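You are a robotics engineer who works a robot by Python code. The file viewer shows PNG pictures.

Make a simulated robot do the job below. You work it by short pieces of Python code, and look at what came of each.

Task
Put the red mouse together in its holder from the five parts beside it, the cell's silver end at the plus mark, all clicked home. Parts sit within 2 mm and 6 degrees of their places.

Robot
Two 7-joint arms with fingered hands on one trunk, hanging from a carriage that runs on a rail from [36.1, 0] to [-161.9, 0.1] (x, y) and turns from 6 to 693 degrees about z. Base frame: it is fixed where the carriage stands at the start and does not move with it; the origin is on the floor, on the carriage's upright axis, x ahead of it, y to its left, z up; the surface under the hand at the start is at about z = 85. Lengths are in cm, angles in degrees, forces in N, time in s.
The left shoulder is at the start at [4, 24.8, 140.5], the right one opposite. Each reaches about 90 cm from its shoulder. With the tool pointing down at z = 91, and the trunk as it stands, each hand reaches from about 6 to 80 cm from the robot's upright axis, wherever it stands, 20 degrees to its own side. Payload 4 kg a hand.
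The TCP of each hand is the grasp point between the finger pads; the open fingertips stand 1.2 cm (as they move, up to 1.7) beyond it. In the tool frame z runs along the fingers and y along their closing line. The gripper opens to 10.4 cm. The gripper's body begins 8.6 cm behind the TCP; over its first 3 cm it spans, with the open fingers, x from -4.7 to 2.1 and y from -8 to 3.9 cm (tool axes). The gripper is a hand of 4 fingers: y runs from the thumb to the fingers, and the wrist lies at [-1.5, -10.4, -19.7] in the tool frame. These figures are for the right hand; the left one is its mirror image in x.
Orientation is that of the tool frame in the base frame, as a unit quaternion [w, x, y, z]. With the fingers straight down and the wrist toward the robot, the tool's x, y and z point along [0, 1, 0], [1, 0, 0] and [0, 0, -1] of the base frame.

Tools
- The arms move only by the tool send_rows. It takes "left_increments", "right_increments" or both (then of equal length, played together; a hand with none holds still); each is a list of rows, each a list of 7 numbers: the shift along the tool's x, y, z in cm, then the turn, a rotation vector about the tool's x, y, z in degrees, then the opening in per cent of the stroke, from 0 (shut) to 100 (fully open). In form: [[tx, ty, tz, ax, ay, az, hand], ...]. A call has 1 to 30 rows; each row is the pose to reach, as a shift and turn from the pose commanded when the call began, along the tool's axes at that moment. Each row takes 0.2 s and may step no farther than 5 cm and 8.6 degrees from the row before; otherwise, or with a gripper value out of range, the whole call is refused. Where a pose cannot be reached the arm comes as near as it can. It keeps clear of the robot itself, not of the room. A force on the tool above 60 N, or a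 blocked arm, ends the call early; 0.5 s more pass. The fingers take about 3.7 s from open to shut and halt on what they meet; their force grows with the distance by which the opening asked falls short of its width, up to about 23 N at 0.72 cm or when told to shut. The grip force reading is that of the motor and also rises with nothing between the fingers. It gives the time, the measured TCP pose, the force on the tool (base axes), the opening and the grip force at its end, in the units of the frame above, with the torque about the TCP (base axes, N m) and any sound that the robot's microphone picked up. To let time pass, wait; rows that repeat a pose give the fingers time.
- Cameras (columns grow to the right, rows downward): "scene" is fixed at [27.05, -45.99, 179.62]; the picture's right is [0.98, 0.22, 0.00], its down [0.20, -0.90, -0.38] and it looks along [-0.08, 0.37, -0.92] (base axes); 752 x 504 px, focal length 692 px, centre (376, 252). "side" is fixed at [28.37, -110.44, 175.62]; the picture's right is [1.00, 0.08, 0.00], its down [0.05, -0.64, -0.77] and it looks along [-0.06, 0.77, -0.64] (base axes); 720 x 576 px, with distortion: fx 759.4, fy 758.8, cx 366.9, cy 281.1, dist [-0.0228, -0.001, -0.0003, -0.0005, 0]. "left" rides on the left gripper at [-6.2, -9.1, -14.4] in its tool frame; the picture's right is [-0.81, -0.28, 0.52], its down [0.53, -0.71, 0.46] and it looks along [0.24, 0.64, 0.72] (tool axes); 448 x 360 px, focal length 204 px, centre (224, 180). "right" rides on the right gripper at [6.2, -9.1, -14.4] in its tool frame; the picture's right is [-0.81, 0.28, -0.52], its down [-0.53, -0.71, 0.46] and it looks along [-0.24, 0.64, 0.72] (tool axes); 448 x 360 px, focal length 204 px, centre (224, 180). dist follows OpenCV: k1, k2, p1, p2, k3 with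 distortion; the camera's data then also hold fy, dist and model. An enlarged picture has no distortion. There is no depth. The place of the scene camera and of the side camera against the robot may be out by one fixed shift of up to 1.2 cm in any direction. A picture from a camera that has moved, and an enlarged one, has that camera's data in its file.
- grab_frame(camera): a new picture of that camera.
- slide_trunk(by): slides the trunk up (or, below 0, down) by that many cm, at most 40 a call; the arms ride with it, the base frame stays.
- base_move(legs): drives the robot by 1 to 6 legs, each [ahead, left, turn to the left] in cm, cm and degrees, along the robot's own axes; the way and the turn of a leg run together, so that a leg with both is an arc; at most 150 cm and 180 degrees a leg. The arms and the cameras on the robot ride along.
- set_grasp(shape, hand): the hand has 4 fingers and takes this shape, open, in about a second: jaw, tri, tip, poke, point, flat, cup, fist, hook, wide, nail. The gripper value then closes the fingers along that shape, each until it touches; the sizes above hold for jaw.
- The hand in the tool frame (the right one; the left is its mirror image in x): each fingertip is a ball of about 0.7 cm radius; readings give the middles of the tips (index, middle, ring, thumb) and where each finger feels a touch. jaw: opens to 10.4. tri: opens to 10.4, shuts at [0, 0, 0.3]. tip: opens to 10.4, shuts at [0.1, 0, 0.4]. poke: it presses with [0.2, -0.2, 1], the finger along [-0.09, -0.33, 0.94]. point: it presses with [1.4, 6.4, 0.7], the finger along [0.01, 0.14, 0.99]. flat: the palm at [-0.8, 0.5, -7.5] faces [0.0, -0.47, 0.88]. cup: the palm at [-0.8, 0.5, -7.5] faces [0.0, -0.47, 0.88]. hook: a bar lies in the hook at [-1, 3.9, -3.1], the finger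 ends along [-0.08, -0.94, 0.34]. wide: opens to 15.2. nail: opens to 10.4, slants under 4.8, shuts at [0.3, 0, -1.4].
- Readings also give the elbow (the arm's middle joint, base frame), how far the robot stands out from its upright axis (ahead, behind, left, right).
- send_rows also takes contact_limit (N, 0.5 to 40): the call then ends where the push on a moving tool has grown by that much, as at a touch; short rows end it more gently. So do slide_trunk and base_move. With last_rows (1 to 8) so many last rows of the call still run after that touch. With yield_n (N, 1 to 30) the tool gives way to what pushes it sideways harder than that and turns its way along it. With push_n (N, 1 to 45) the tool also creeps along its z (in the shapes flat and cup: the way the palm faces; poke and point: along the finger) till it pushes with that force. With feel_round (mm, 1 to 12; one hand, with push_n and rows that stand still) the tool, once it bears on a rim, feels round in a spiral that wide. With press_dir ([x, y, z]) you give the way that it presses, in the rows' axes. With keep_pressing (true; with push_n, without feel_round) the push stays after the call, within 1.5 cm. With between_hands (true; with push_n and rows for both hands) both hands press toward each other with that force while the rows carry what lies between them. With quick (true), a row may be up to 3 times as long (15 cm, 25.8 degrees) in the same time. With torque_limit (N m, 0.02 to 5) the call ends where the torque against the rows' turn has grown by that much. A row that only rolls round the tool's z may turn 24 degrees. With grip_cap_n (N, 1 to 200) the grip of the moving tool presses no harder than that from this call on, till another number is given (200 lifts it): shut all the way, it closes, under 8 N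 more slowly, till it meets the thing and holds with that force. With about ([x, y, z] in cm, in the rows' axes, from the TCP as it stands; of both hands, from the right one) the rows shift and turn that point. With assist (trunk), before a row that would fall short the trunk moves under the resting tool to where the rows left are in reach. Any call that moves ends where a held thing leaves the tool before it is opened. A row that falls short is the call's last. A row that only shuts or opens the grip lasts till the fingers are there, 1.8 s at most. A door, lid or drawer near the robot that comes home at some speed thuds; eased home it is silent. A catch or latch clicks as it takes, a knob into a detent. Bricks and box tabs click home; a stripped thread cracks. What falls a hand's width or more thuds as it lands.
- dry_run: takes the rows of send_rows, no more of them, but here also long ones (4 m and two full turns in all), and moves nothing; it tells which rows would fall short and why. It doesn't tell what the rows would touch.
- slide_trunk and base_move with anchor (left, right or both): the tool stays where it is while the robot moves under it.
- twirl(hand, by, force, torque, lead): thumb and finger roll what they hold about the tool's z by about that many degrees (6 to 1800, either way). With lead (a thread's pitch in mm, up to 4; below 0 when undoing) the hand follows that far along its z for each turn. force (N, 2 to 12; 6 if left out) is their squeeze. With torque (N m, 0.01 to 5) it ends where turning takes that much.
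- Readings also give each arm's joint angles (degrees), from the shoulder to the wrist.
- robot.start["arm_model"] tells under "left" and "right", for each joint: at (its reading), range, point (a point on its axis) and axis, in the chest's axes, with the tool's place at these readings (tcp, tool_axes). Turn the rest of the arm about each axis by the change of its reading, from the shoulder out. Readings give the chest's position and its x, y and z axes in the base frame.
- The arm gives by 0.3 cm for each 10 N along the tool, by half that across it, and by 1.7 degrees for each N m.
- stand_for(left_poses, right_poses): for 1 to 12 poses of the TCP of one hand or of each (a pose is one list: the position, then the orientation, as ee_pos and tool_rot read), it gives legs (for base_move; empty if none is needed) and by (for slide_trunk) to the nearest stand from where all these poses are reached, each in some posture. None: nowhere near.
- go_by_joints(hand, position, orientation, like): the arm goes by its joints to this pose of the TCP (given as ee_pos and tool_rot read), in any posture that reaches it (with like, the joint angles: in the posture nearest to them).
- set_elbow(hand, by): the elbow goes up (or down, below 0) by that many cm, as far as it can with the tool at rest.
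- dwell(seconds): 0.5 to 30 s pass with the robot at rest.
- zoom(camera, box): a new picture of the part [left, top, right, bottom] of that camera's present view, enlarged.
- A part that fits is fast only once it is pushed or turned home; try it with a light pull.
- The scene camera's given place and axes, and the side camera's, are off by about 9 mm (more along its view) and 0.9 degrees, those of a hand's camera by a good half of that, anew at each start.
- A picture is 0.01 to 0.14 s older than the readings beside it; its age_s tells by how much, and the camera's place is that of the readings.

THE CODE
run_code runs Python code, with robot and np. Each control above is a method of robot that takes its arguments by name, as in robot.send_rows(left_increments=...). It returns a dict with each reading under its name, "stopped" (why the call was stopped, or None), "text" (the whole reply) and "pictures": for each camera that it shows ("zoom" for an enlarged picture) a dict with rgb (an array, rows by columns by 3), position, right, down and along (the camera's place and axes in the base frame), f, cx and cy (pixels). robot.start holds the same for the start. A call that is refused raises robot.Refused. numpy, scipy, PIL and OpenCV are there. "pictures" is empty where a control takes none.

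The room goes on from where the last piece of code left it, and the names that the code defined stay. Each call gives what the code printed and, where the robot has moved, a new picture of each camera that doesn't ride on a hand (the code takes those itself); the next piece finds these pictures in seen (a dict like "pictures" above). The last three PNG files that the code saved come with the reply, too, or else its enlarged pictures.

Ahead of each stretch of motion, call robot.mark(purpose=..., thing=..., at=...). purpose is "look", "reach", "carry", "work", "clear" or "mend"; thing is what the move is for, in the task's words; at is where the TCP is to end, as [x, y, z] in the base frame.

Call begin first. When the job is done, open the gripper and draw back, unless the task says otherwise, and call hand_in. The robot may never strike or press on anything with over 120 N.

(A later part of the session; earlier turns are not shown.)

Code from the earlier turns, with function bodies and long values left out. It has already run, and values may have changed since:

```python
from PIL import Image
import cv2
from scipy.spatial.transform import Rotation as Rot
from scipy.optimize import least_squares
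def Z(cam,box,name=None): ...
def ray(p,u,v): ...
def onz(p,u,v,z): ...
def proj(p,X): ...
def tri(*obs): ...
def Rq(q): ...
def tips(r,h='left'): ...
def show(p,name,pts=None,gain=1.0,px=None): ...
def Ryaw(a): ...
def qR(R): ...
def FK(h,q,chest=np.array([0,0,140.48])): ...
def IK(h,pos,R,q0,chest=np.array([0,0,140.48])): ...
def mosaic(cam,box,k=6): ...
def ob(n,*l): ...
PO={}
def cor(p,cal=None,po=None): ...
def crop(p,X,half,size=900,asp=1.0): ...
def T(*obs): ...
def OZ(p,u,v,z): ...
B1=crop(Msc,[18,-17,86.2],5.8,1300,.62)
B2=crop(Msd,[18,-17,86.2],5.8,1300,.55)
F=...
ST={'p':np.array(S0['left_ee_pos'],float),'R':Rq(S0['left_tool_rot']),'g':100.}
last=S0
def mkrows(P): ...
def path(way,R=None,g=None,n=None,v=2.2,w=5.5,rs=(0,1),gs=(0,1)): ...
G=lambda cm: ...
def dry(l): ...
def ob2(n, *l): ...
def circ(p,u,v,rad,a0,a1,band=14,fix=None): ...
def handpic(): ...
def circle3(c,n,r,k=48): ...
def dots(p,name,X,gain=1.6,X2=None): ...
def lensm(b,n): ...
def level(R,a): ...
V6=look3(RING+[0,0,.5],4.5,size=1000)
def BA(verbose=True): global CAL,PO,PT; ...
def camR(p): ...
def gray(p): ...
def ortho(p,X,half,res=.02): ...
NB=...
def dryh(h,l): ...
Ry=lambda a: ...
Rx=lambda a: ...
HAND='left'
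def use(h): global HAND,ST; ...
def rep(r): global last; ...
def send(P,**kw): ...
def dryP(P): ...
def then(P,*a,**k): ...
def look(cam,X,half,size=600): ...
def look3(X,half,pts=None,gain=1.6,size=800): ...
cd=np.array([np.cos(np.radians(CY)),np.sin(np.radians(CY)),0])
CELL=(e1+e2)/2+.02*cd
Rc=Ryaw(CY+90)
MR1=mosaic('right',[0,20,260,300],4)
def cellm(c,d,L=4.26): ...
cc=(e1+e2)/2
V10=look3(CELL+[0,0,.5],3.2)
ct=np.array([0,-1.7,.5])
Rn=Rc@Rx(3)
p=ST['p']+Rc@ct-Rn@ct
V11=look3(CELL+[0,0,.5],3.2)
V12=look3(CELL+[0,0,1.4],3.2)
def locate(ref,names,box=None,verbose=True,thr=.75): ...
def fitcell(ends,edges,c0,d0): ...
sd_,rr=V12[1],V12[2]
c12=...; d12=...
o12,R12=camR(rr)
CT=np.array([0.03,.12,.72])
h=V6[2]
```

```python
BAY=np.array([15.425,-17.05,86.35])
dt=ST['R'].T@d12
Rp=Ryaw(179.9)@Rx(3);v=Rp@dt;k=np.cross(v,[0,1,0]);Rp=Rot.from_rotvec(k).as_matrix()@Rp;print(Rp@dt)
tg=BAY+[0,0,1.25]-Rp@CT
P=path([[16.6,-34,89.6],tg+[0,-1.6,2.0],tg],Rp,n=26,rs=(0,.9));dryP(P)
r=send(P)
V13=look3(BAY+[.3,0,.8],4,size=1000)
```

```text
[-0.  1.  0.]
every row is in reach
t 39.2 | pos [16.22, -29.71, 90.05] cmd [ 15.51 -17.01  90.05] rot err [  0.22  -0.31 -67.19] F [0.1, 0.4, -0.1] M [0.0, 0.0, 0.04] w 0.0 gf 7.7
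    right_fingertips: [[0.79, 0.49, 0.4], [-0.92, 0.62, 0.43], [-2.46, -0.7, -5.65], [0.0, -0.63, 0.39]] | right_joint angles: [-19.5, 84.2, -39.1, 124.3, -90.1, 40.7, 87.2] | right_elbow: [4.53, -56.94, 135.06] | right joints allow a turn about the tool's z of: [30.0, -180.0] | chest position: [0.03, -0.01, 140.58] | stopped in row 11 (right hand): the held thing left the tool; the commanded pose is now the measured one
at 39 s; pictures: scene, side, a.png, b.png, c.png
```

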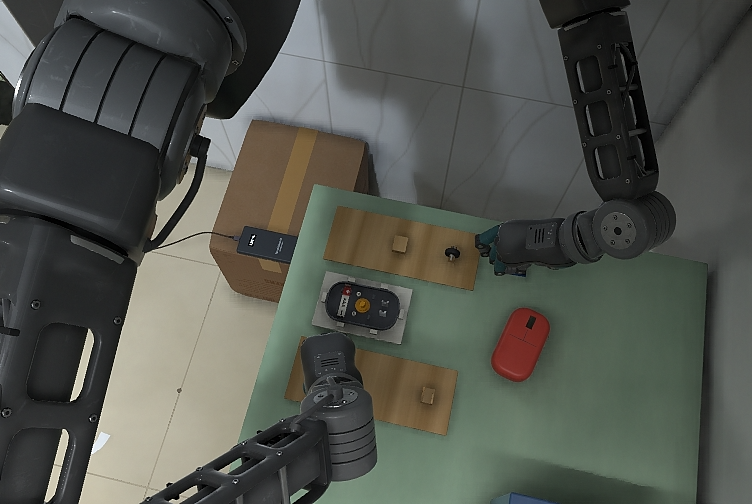

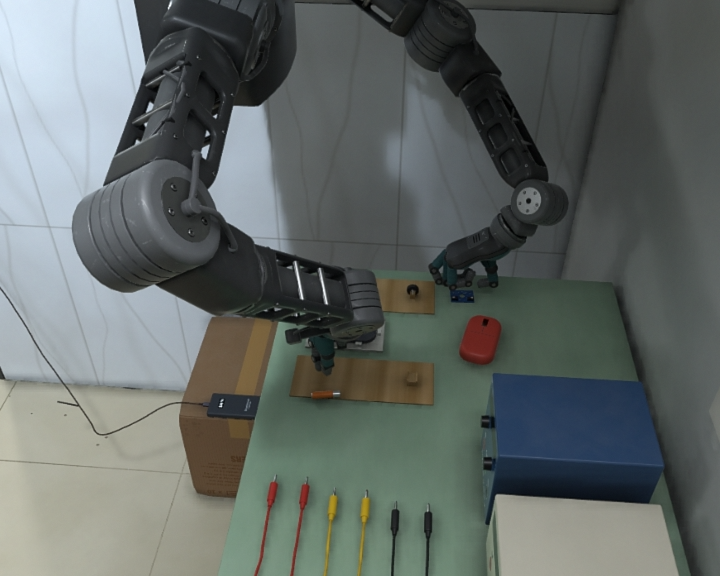

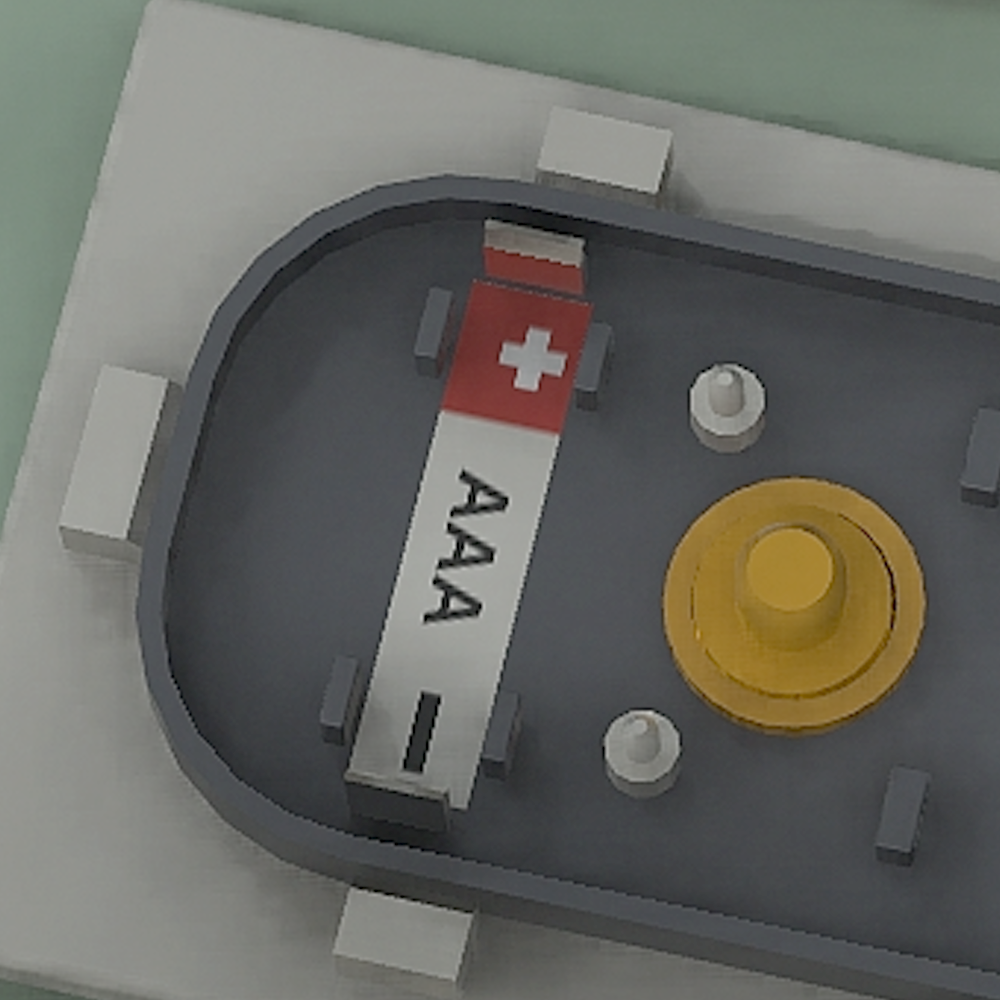

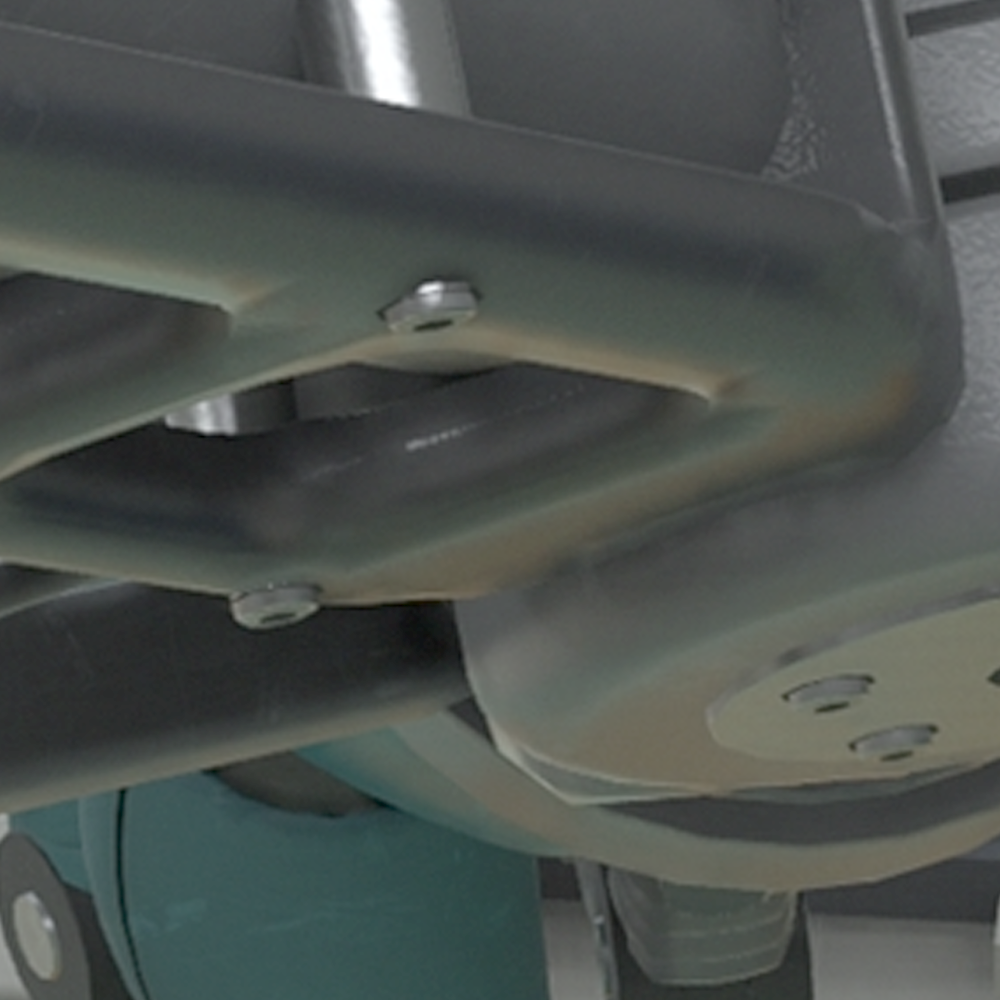

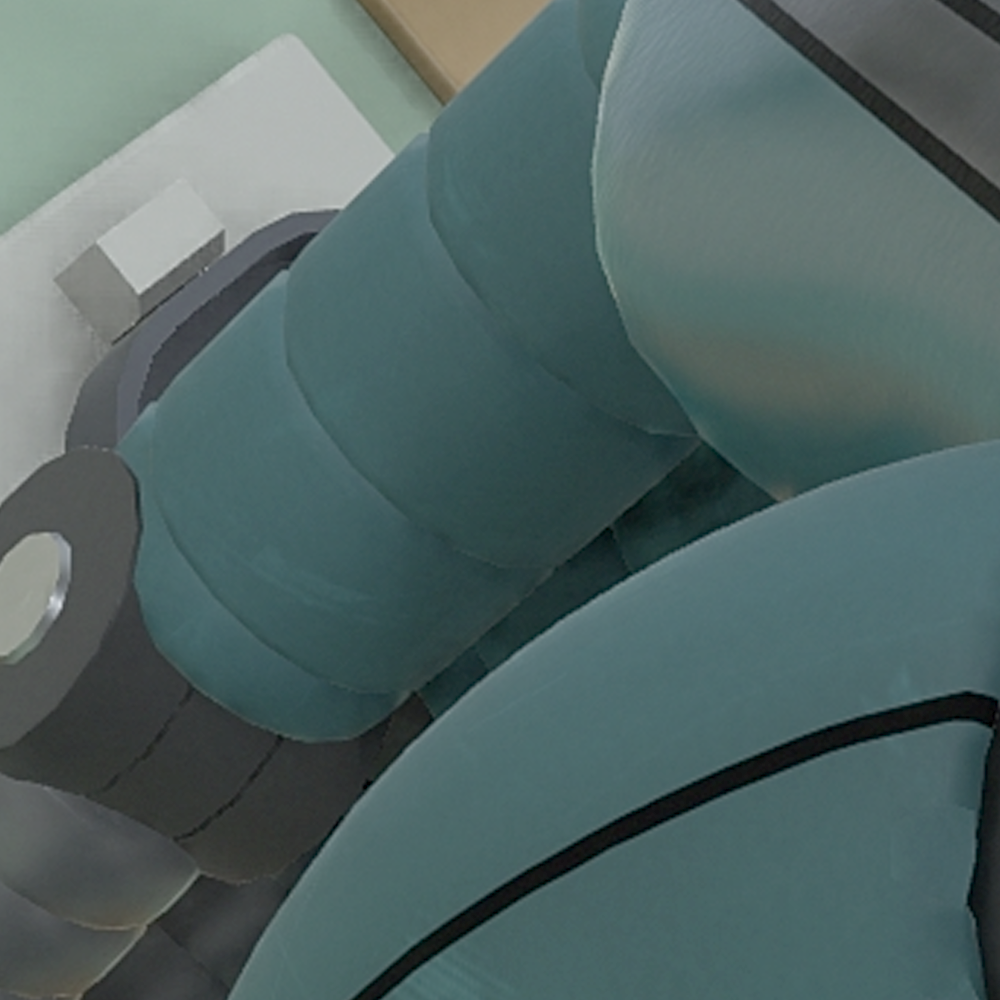

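```python
ST.update(p=np.array(last['right_ee_pos'],float),R=Rq(last['right_tool_rot']),g=0)
M13=locate(MR1,NB,thr=.7)
V13=look3([16.2,-31.3,85.6],4.5,size=900)
show(cor(M13),'a.png',[PT[n] for n in NB if isinstance(n,str)],1.4)
```

```text
loc [ 0.043  0.091 -0.151 -0.07   0.036  0.146] 4 [0.6 0.3 0.2 0.3]
at 39 s; pictures: b.png, c.png, a.png
```

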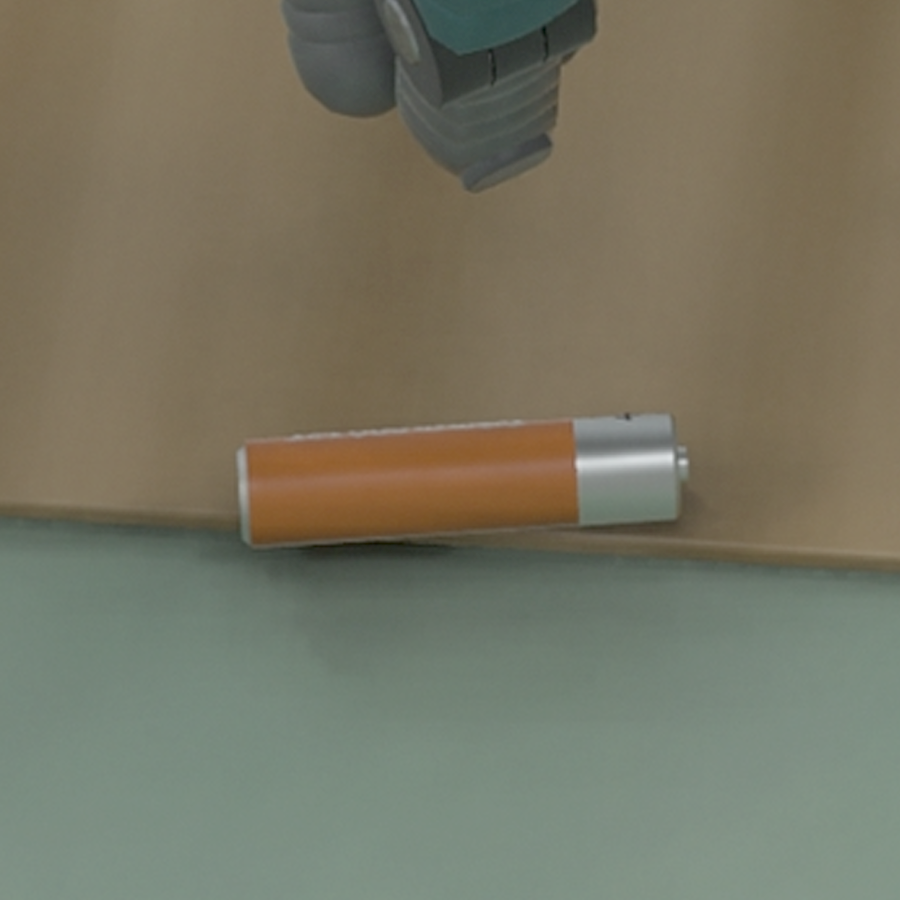

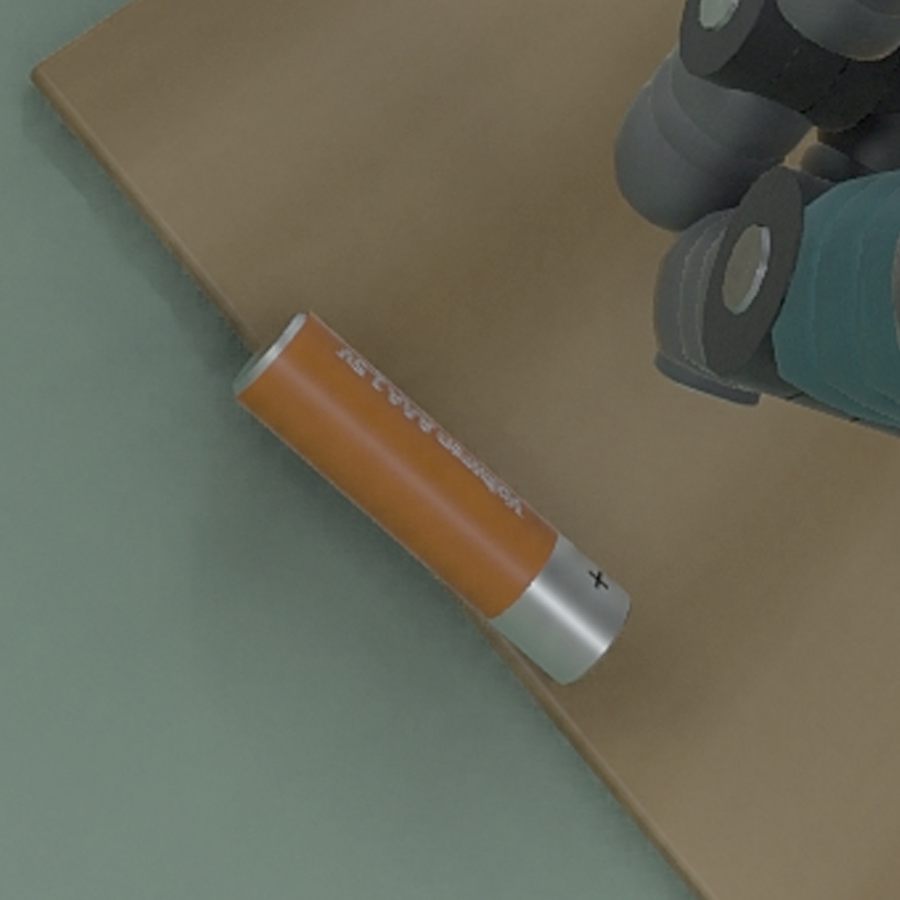

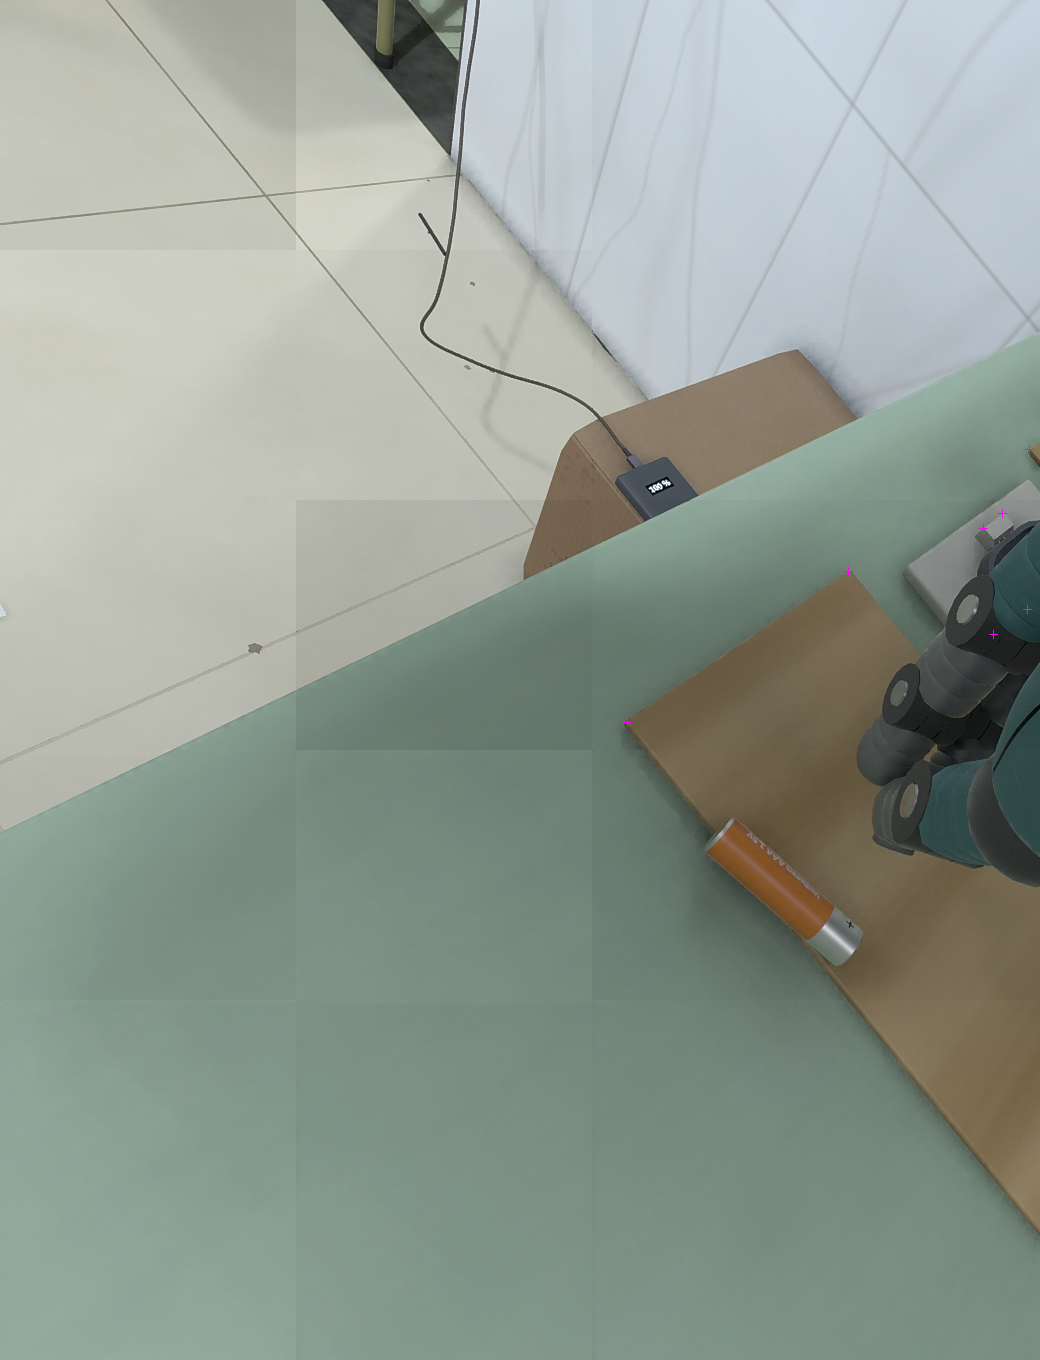

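```python
sd_,rr=V13[1],V13[2]
c13,d13=fitcell([(sd_,677,467,2.12),(sd_,244,494,-2.12),(rr,271,352,-2.12)],[(rr,310,311),(rr,628,599),(rr,237,397),(rr,565,683),(sd_,250,441),(sd_,670,413),(sd_,252,547),(sd_,676,520)],np.array([16.3,-31.6,85.65]),np.array([1,.1,0]))
print(c13,d13,np.degrees(np.arctan2(d13[1],d13[0])))
o13,R13=camR(rr);TCR=R12.T@(c12-Rn@CT-o12);print('tcp',o13+R13@TCR,ST['p'])
ti=T((rr,690,153),(sd_,362,42));print(ti,ST['R'].T@(ti[0]-o13-R13@TCR))
```

```text
res [-0.   -0.   -0.03 -0.02 -0.    0.03  0.03 -0.   -0.   -0.    0.   -0.03 -0.   -0.03 -0.    0.01  0.    0.01]
[ 16.371 -31.79   85.712] [0.987 0.161 0.005] 9.265043098327256
tcp [ 16.269 -29.697  90.083] [ 16.22 -29.71  90.05]
(array([ 15.24 , -29.555,  89.578]), [0.017, 0.017]) [0.896 0.549 0.478]
at 39 s; pictures: none, as the robot has not moved
```

```python
ST['p']=o13+R13@TCR
Rc2=Ryaw(99.3);c13=np.array([16.37,-31.77,85.67])
tg=np.array([c13[0],c13[1],86.15])-Rc2@[0,0.0,0]
robot.mark(purpose='mend',thing='cell',at=[float(x) for x in tg])
P=path([tg+[0,0,1.8],tg+[0,0,.25]],Rc2,G(2.1),n=9,rs=(0,.6),gs=(0,.45));P+=[(tg+[0,0,d],Rc2,G(2.1)) for d in(.12,0)];dryP(P)
r=send(P,contact_limit=2)
M14=locate(M13,NB,thr=.7);o,R=camR(M14);print('tcp',o+R@TCR)
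V14=look3(c13+[0,0,.5],3.2)
```

```text
every row is in reach
t 42.1 | pos [16.22, -31.75, 86.53] cmd [ 16.37 -31.77  86.53] rot err [ 0.1   0.12 -0.12] F [0.0, 0.2, 0.8] M [0.01, 0.02, 0.02] w 2.01 gf 0.0
    right_fingertips: [[0.85, 1.78, 0.46], [-0.84, 1.71, 0.34], [-2.46, -0.7, -5.65], [0.01, -1.82, 0.34]] | right_touch: [[0.76, 1.84, 1.18], -, -, -] | right_joint angles: [-22.7, 83.0, -40.5, 115.7, -74.6, 31.1, 77.7] | right_elbow: [3.78, -56.74, 134.18] | right joints allow a turn about the tool's z of: [30.0, -170.0] | chest position: [0.03, 0.0, 140.58] | stopped in row 10 (right hand): the force on the tool changed by as much as was asked; the commanded pose now lies on the row's line, as far along as the tool got
loc [-0.099  0.028 -0.369 -0.004  0.065  0.119] 5 [0.2 0.3 0.7 0.9 0.3]
tcp [ 16.259 -31.741  86.537]
at 42 s; pictures: scene, side, a.png, b.png, c.png
```

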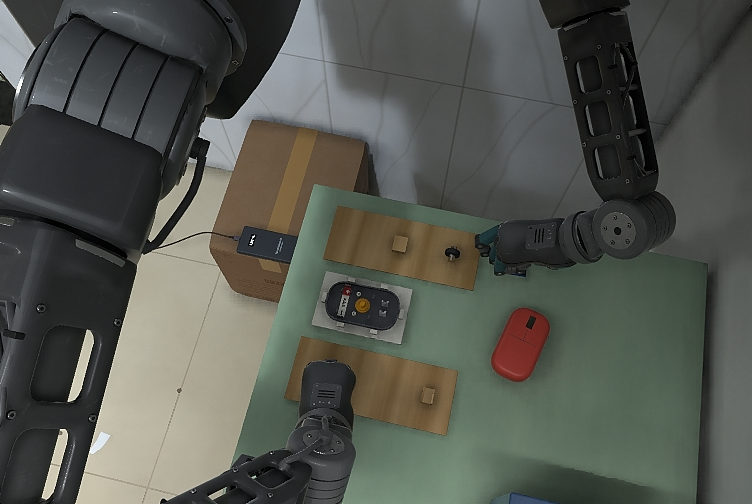

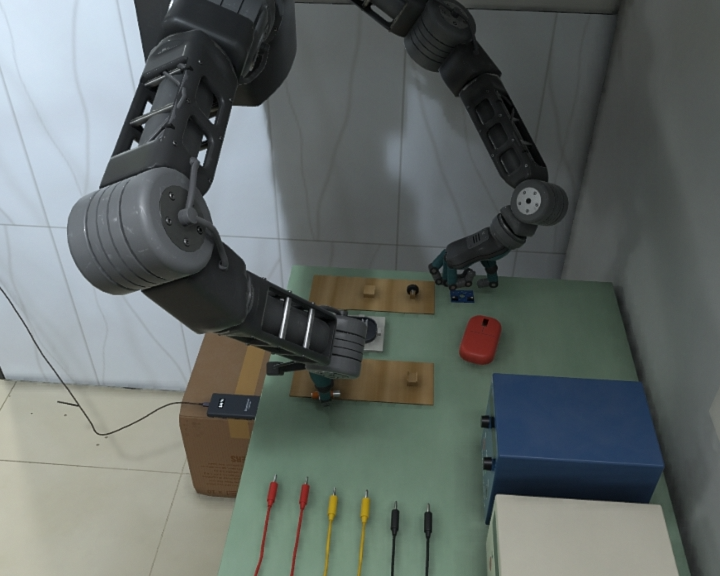

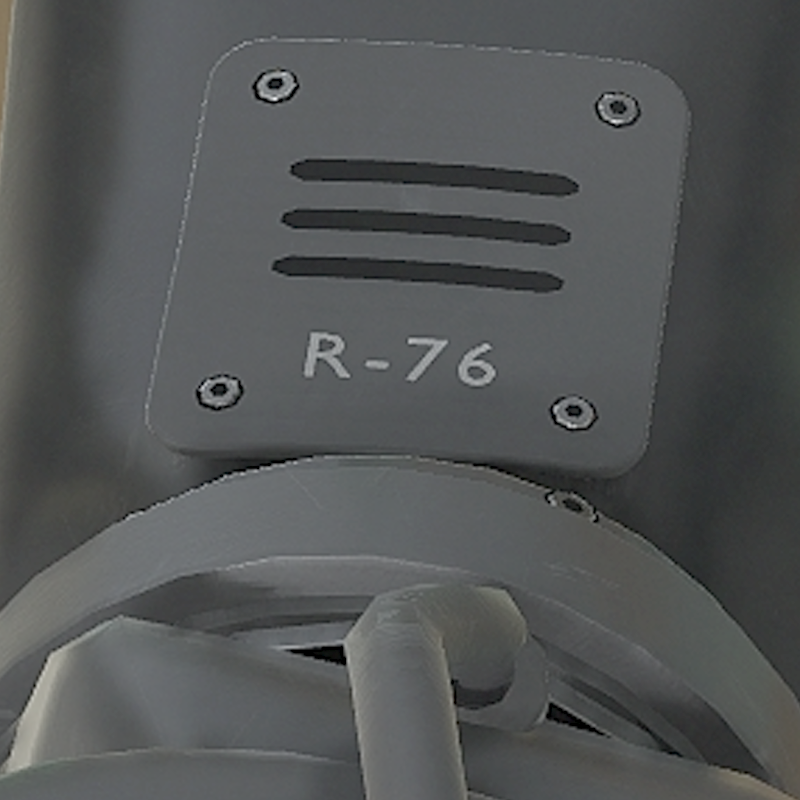

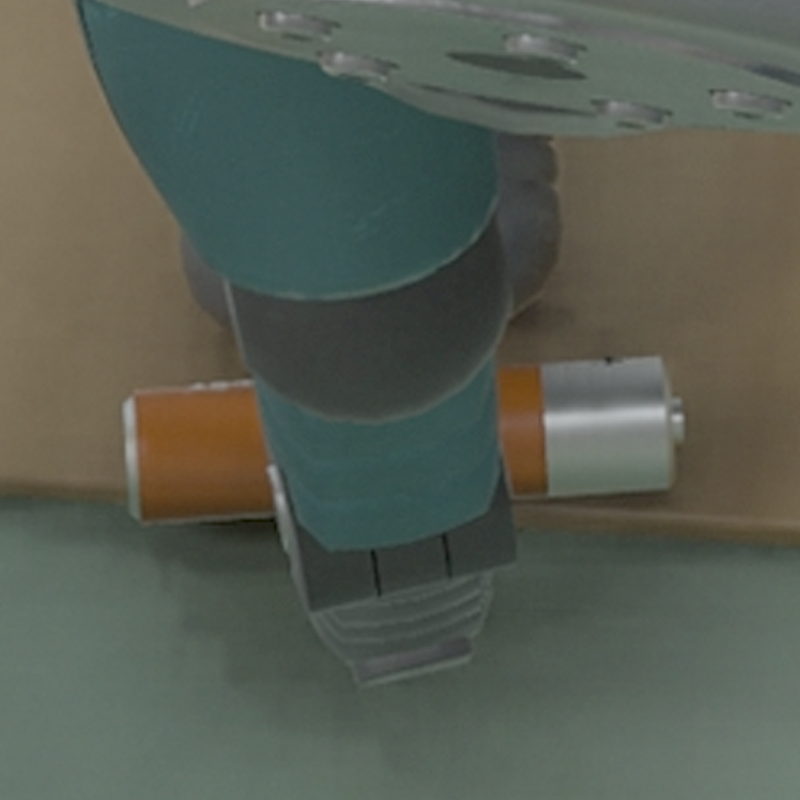

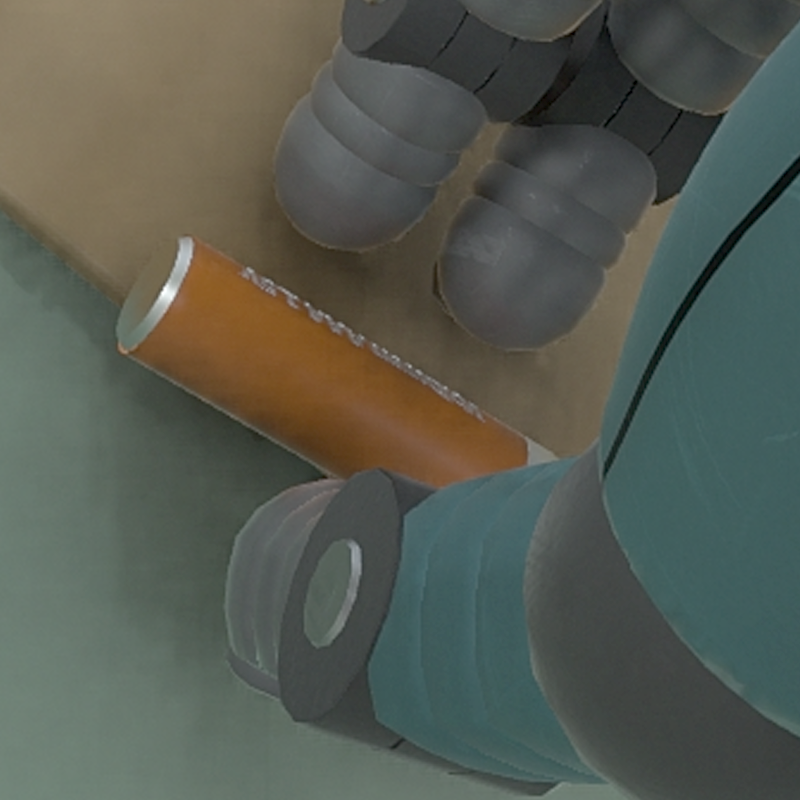

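```python
RCT=Rn.T@R12   # camera axes in the tool frame
OCT=-RCT@TCR
def toolray(p,u,v):
    d=RCT@np.array([(u-p['cx'])/p['f'],(v-p['cy'])/p['f'],1]);return OCT,d/np.linalg.norm(d)
def tz(p,u,v,z):
    o,d=toolray(p,u,v);return o+d*(z-o[2])/d[2]
for nm,p,uv,ui in [('V10',V10[2],(149,276),(354,183)),('V11',V11[2],(176,231),(363,198)),('V12',V12[2],(169,256),(362,217)),('V14',V14[2],(155,293),(353,172))]:
    print(nm,'minus end',tz(p,*uv,.66),'index',tz(p,*ui,.38))
print(fitcell([(V14[1],668,422,2.12),(V14[1],132,459,-2.12),(V14[2],155,293,-2.12)],[(V14[2],190,236),(V14[2],528,437),(V14[2],123,353),(V14[2],330,476)],c13,d13))
```

```text
V10 minus end [ 2.154 -0.017  0.66 ] index [0.879 1.644 0.38 ]
V11 minus end [2.159 0.162 0.66 ] index [0.839 1.222 0.38 ]
V12 minus end [2.173 0.051 0.66 ] index [0.836 1.176 0.38 ]
V14 minus end [ 2.04  -0.188  0.66 ] index [0.922 1.638 0.38 ]
res [ 0.   -0.   -0.02 -0.02 -0.02  0.02  0.02  0.01 -0.01 -0.    0.01  0.02 -0.    0.02]
(array([ 16.375, -31.847,  85.794]), array([0.986, 0.166, 0.004]))
at 42 s; pictures: none, as the robot has not moved
```

```python
ct=np.array([0,1.4,.55]);Rn2=Rc2@Rx(-5);p=ST['p']+Rc2@(ct+[-.09,-.17,.03])-Rn2@ct
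r=send([((p+ST['p'])/2,Rc2@Rx(-2.5),G(1.9)),(p,Rn2,G(1.6)),(p,Rn2,0),(p,Rn2,0)],grip_cap_n=4)
V15=look3(c13+[0,0,.5],3.2)
```

```text
t 44.1 | pos [16.27, -31.94, 86.49] cmd [ 16.49 -31.97  86.38] rot err [0.17 0.07 0.  ] F [0.3, 0.8, 3.4] M [0.09, 0.03, 0.01] w 1.11 gf 3.5
    right_mean force: [-0.57, 0.34, 2.98] | right_fingertips: [[0.82, 1.21, 0.39], [-0.86, 1.2, 0.37], [-2.53, -0.55, -6.2], [0.06, -0.97, 0.14]] | right_touch: [[0.99, 1.09, 1.01], [-0.9, 0.62, 0.45], -, [0.08, -0.38, 0.44]] | right_joint angles: [-24.1, 81.8, -38.5, 111.7, -62.1, 34.9, 64.9] | right_elbow: [3.44, -56.8, 133.43] | right joints allow a turn about the tool's z of: [30.0, -170.0] | chest position: [0.03, 0.0, 140.58]
at 44 s; pictures: scene, side, a.png, b.png, c.png
```

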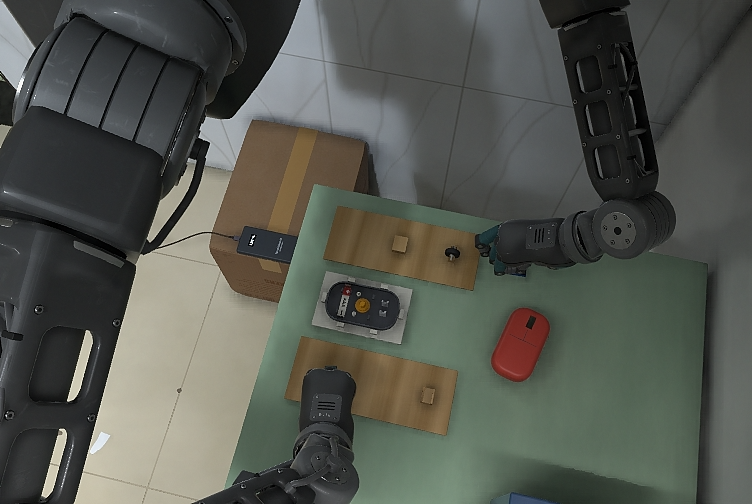

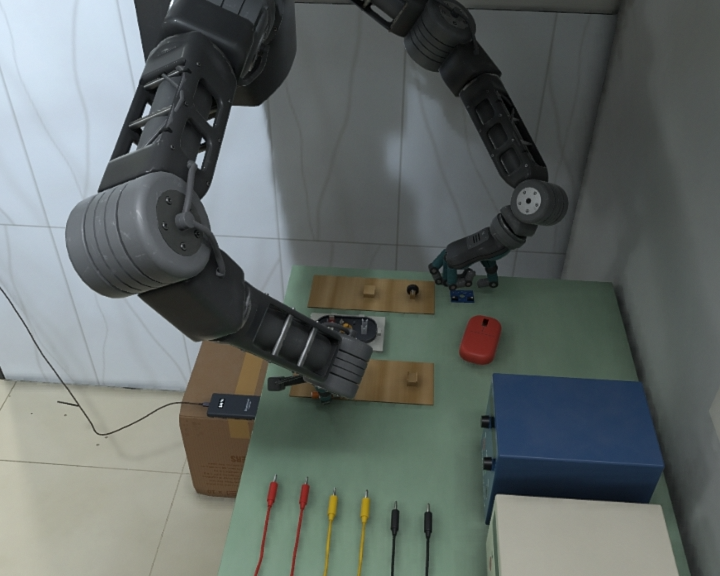

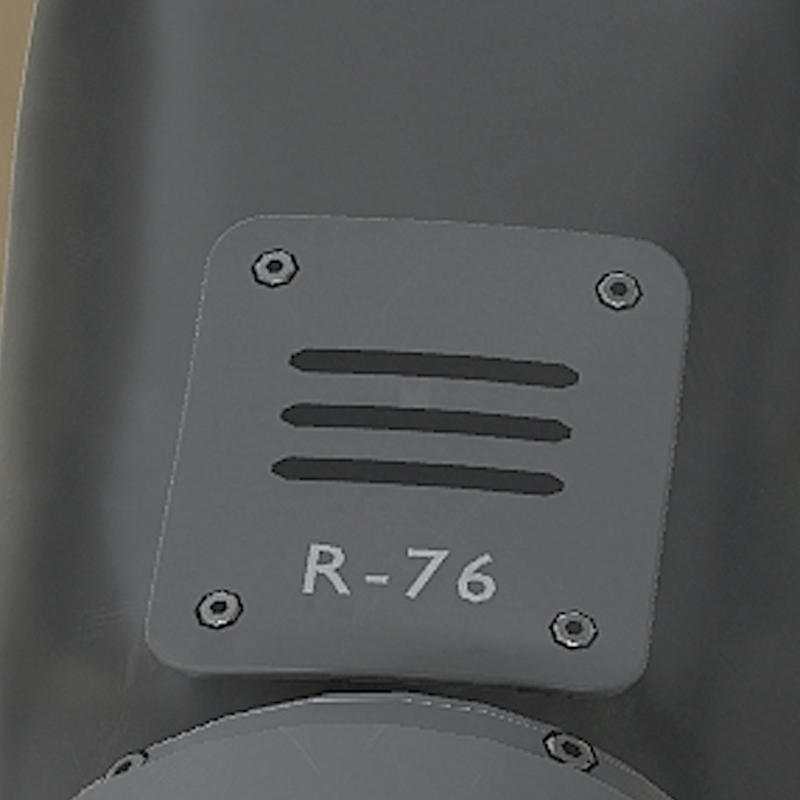

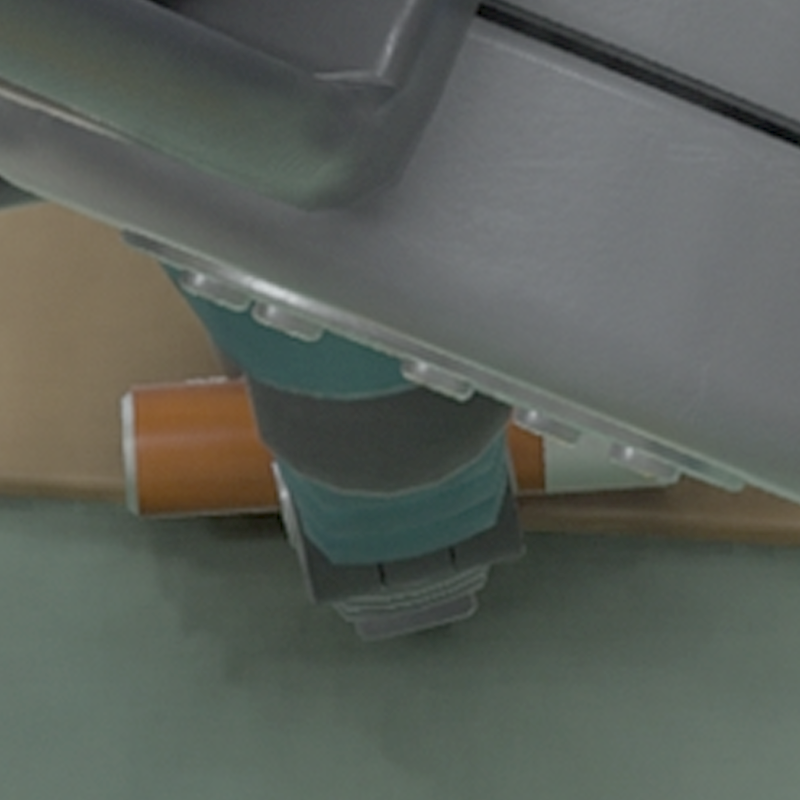

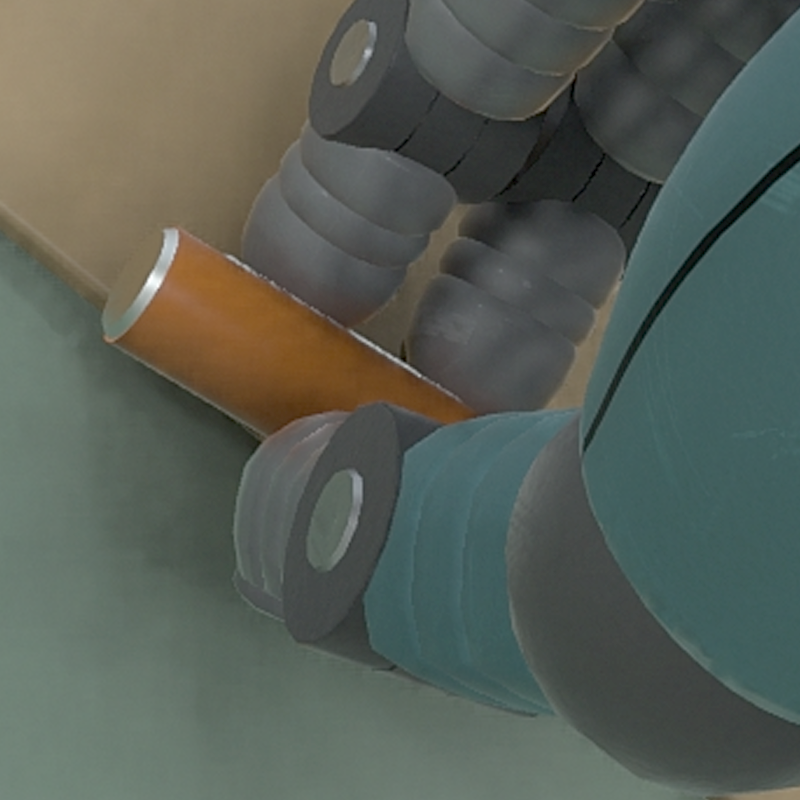

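```python
def handpic():
    p=Z(HAND,[195,185,269.67,245] if HAND=='left' else [190,185,264.67,245]);p['cam']=HAND;p['pose']=HAND[0].replace('l','t')+'%.2f'%last['time'];return p
g0=handpic()
robot.mark(purpose='carry',thing='cell',at=[15.5,-17.0,87.3])
r=send(path([ST['p']+[0,.15,.8]],n=4));g1=handpic()
rep(robot.dwell(seconds=1.5));g2=handpic()
dif=lambda a,b:np.clip(128+3*(b['rgb'].astype(int)-a['rgb']),0,255).astype(np.uint8)
Image.fromarray(np.vstack([np.hstack([g0['rgb'],g1['rgb']]),np.hstack([g2['rgb'],dif(g1,g2)])])).save('c.png')
print(tz(V15[2],141,284,.66))
```

```text
t 45.2 | pos [16.48, -31.91, 87.06] cmd [ 16.49 -31.82  87.18] rot err [-0.16 -0.08 -0.  ] F [-0.7, -0.1, 0.8] M [-0.02, 0.02, -0.01] w 1.06 gf 3.8
    right_fingertips: [[0.91, 1.12, 0.4], [-0.74, 1.24, 0.34], [-2.53, -0.55, -6.2], [0.15, -1.05, 0.24]] | right_touch: [[0.9, 0.45, 0.52], [-0.86, 0.66, 0.49], -, [0.08, -0.4, 0.39]] | right_joint angles: [-24.3, 83.4, -38.4, 113.2, -61.5, 34.0, 65.3] | right_elbow: [4.19, -56.95, 134.48] | right joints allow a turn about the tool's z of: [20.0, -170.0] | chest position: [0.03, 0.0, 140.58]
t 46.7 | pos [16.47, -31.91, 87.05] cmd [ 16.49 -31.82  87.18] rot err [-0.16 -0.08 -0.  ] F [0.0, 0.1, 0.3] M [0.01, 0.02, 0.0] w 1.09 gf 4.1
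    right_mean force: [-0.19, 0.15, -0.18] | right_fingertips: [[0.91, 1.12, 0.4], [-0.9, 1.11, 0.36], [-2.53, -0.55, -6.2], [0.15, -1.05, 0.24]] | right_touch: [[0.96, 0.45, 0.51], [-0.86, 0.49, 0.42], -, [0.21, -0.57, 0.23]] | right_joint angles: [-24.3, 83.3, -38.4, 113.2, -61.5, 34.1, 65.3] | right_elbow: [4.19, -56.95, 134.48] | chest position: [0.03, 0.0, 140.58]
[2.143 0.136 0.66 ]
at 47 s; pictures: scene, side, c.png
```

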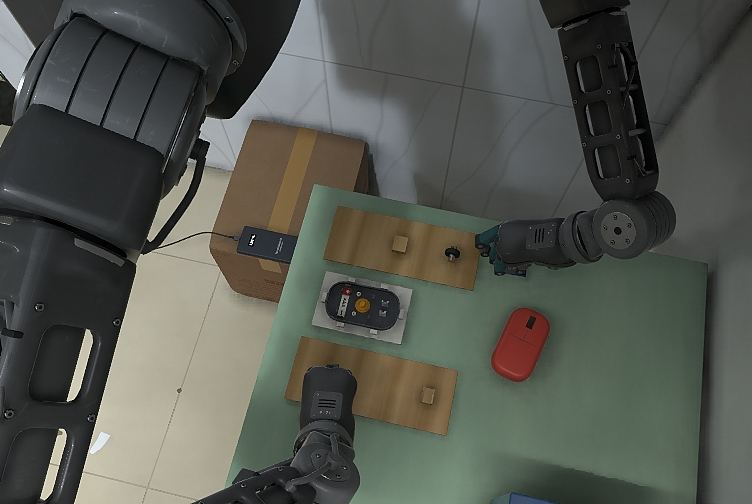

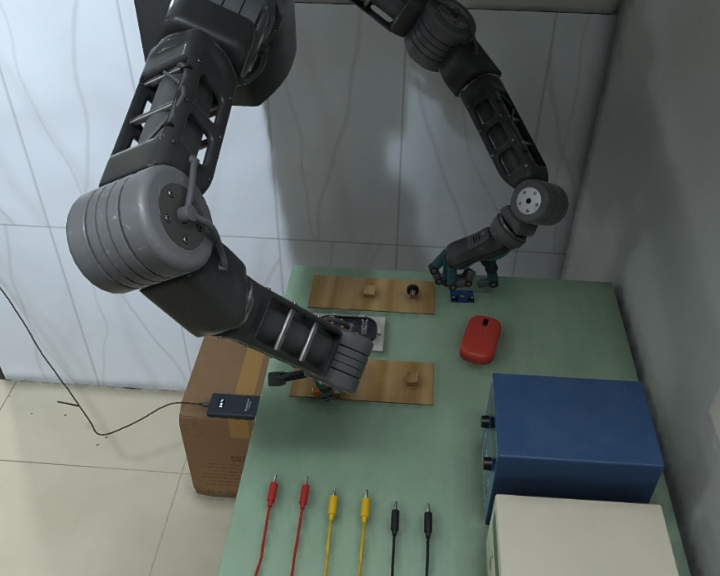

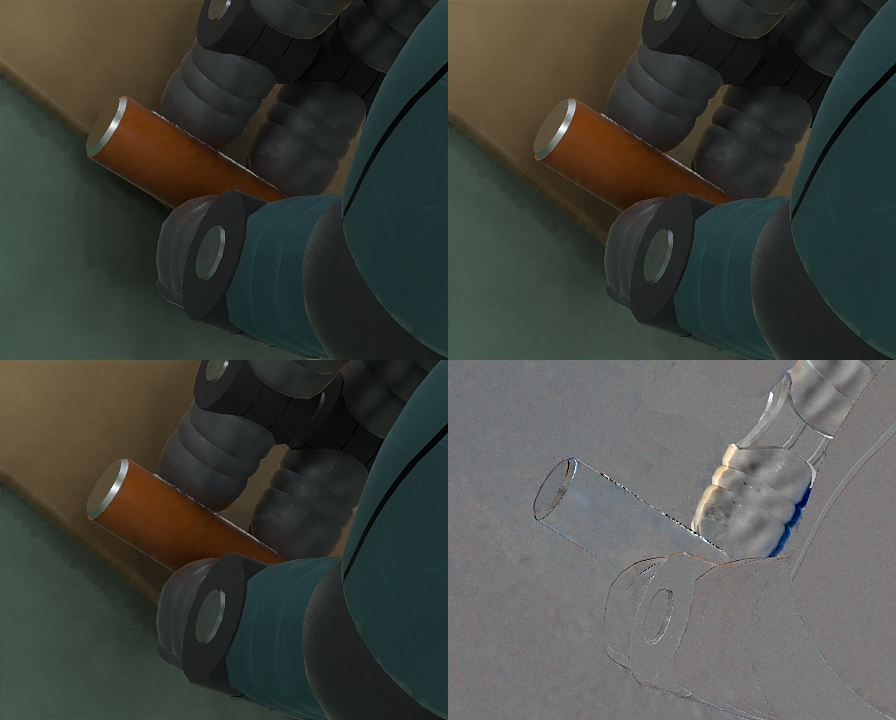

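```python
me=tz(g2,108,129,.48);print(me)
def plane_n(p,a,b):
    o,d1=toolray(p,*a);o,d2=toolray(p,*b);n=np.cross(d1,d2);return n/np.linalg.norm(n)
n1=plane_n(g2,(128,99),(281,196));n2=plane_n(g2,(90,160),(172,210));n=n1+n2
dt=np.cross(n,[0,0,1.]);dt/=np.linalg.norm(dt);dt*=-np.sign(dt[0]);print(dt)
CT=me+2.12*dt;print(CT)
Rp=Ryaw(179.9)@Rx(2);k=np.cross(Rp@dt,[0,1,0]);Rp=Rot.from_rotvec(k).as_matrix()@Rp
tg=BAY+[0,0,1.5]-Rp@CT
P=path([[16.3,-29,88.3],tg+[0.1,-3,.7],tg],Rp,n=26,rs=(0,.85));dryP(P)
r=send(P)
V16=look3(BAY+[.3,0,.8],4,size=1000);g3=handpic()
```

```text
[ 2.165 -0.001  0.48 ]
[-1.    -0.011  0.   ]
[ 0.045 -0.025  0.48 ]
every row is in reach
t 52.3 | pos [15.24, -17.05, 88.27] cmd [ 15.38 -17.01  88.33] rot err [0.09 0.3  0.  ] F [-0.2, -0.6, 0.0] M [0.01, -0.02, 0.02] w 0.71 gf 3.9
    right_fingertips: [[0.89, 0.94, 0.41], [-0.8, 1.17, 0.25], [-2.53, -0.55, -6.2], [0.06, -1.08, 0.27]] | right_touch: [[0.93, 0.38, 0.54], [-0.88, 0.49, 0.55], -, [-0.02, -0.54, 0.52]] | right_joint angles: [8.6, 45.2, -63.0, 119.1, -121.3, 97.3, 63.7] | right_elbow: [9.22, -45.96, 116.0] | right joints allow a turn about the tool's z of: [150.0, -140.0] | chest position: [0.03, 0.01, 140.58]
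at 52 s; pictures: scene, side, a.png, b.png, c.png
```

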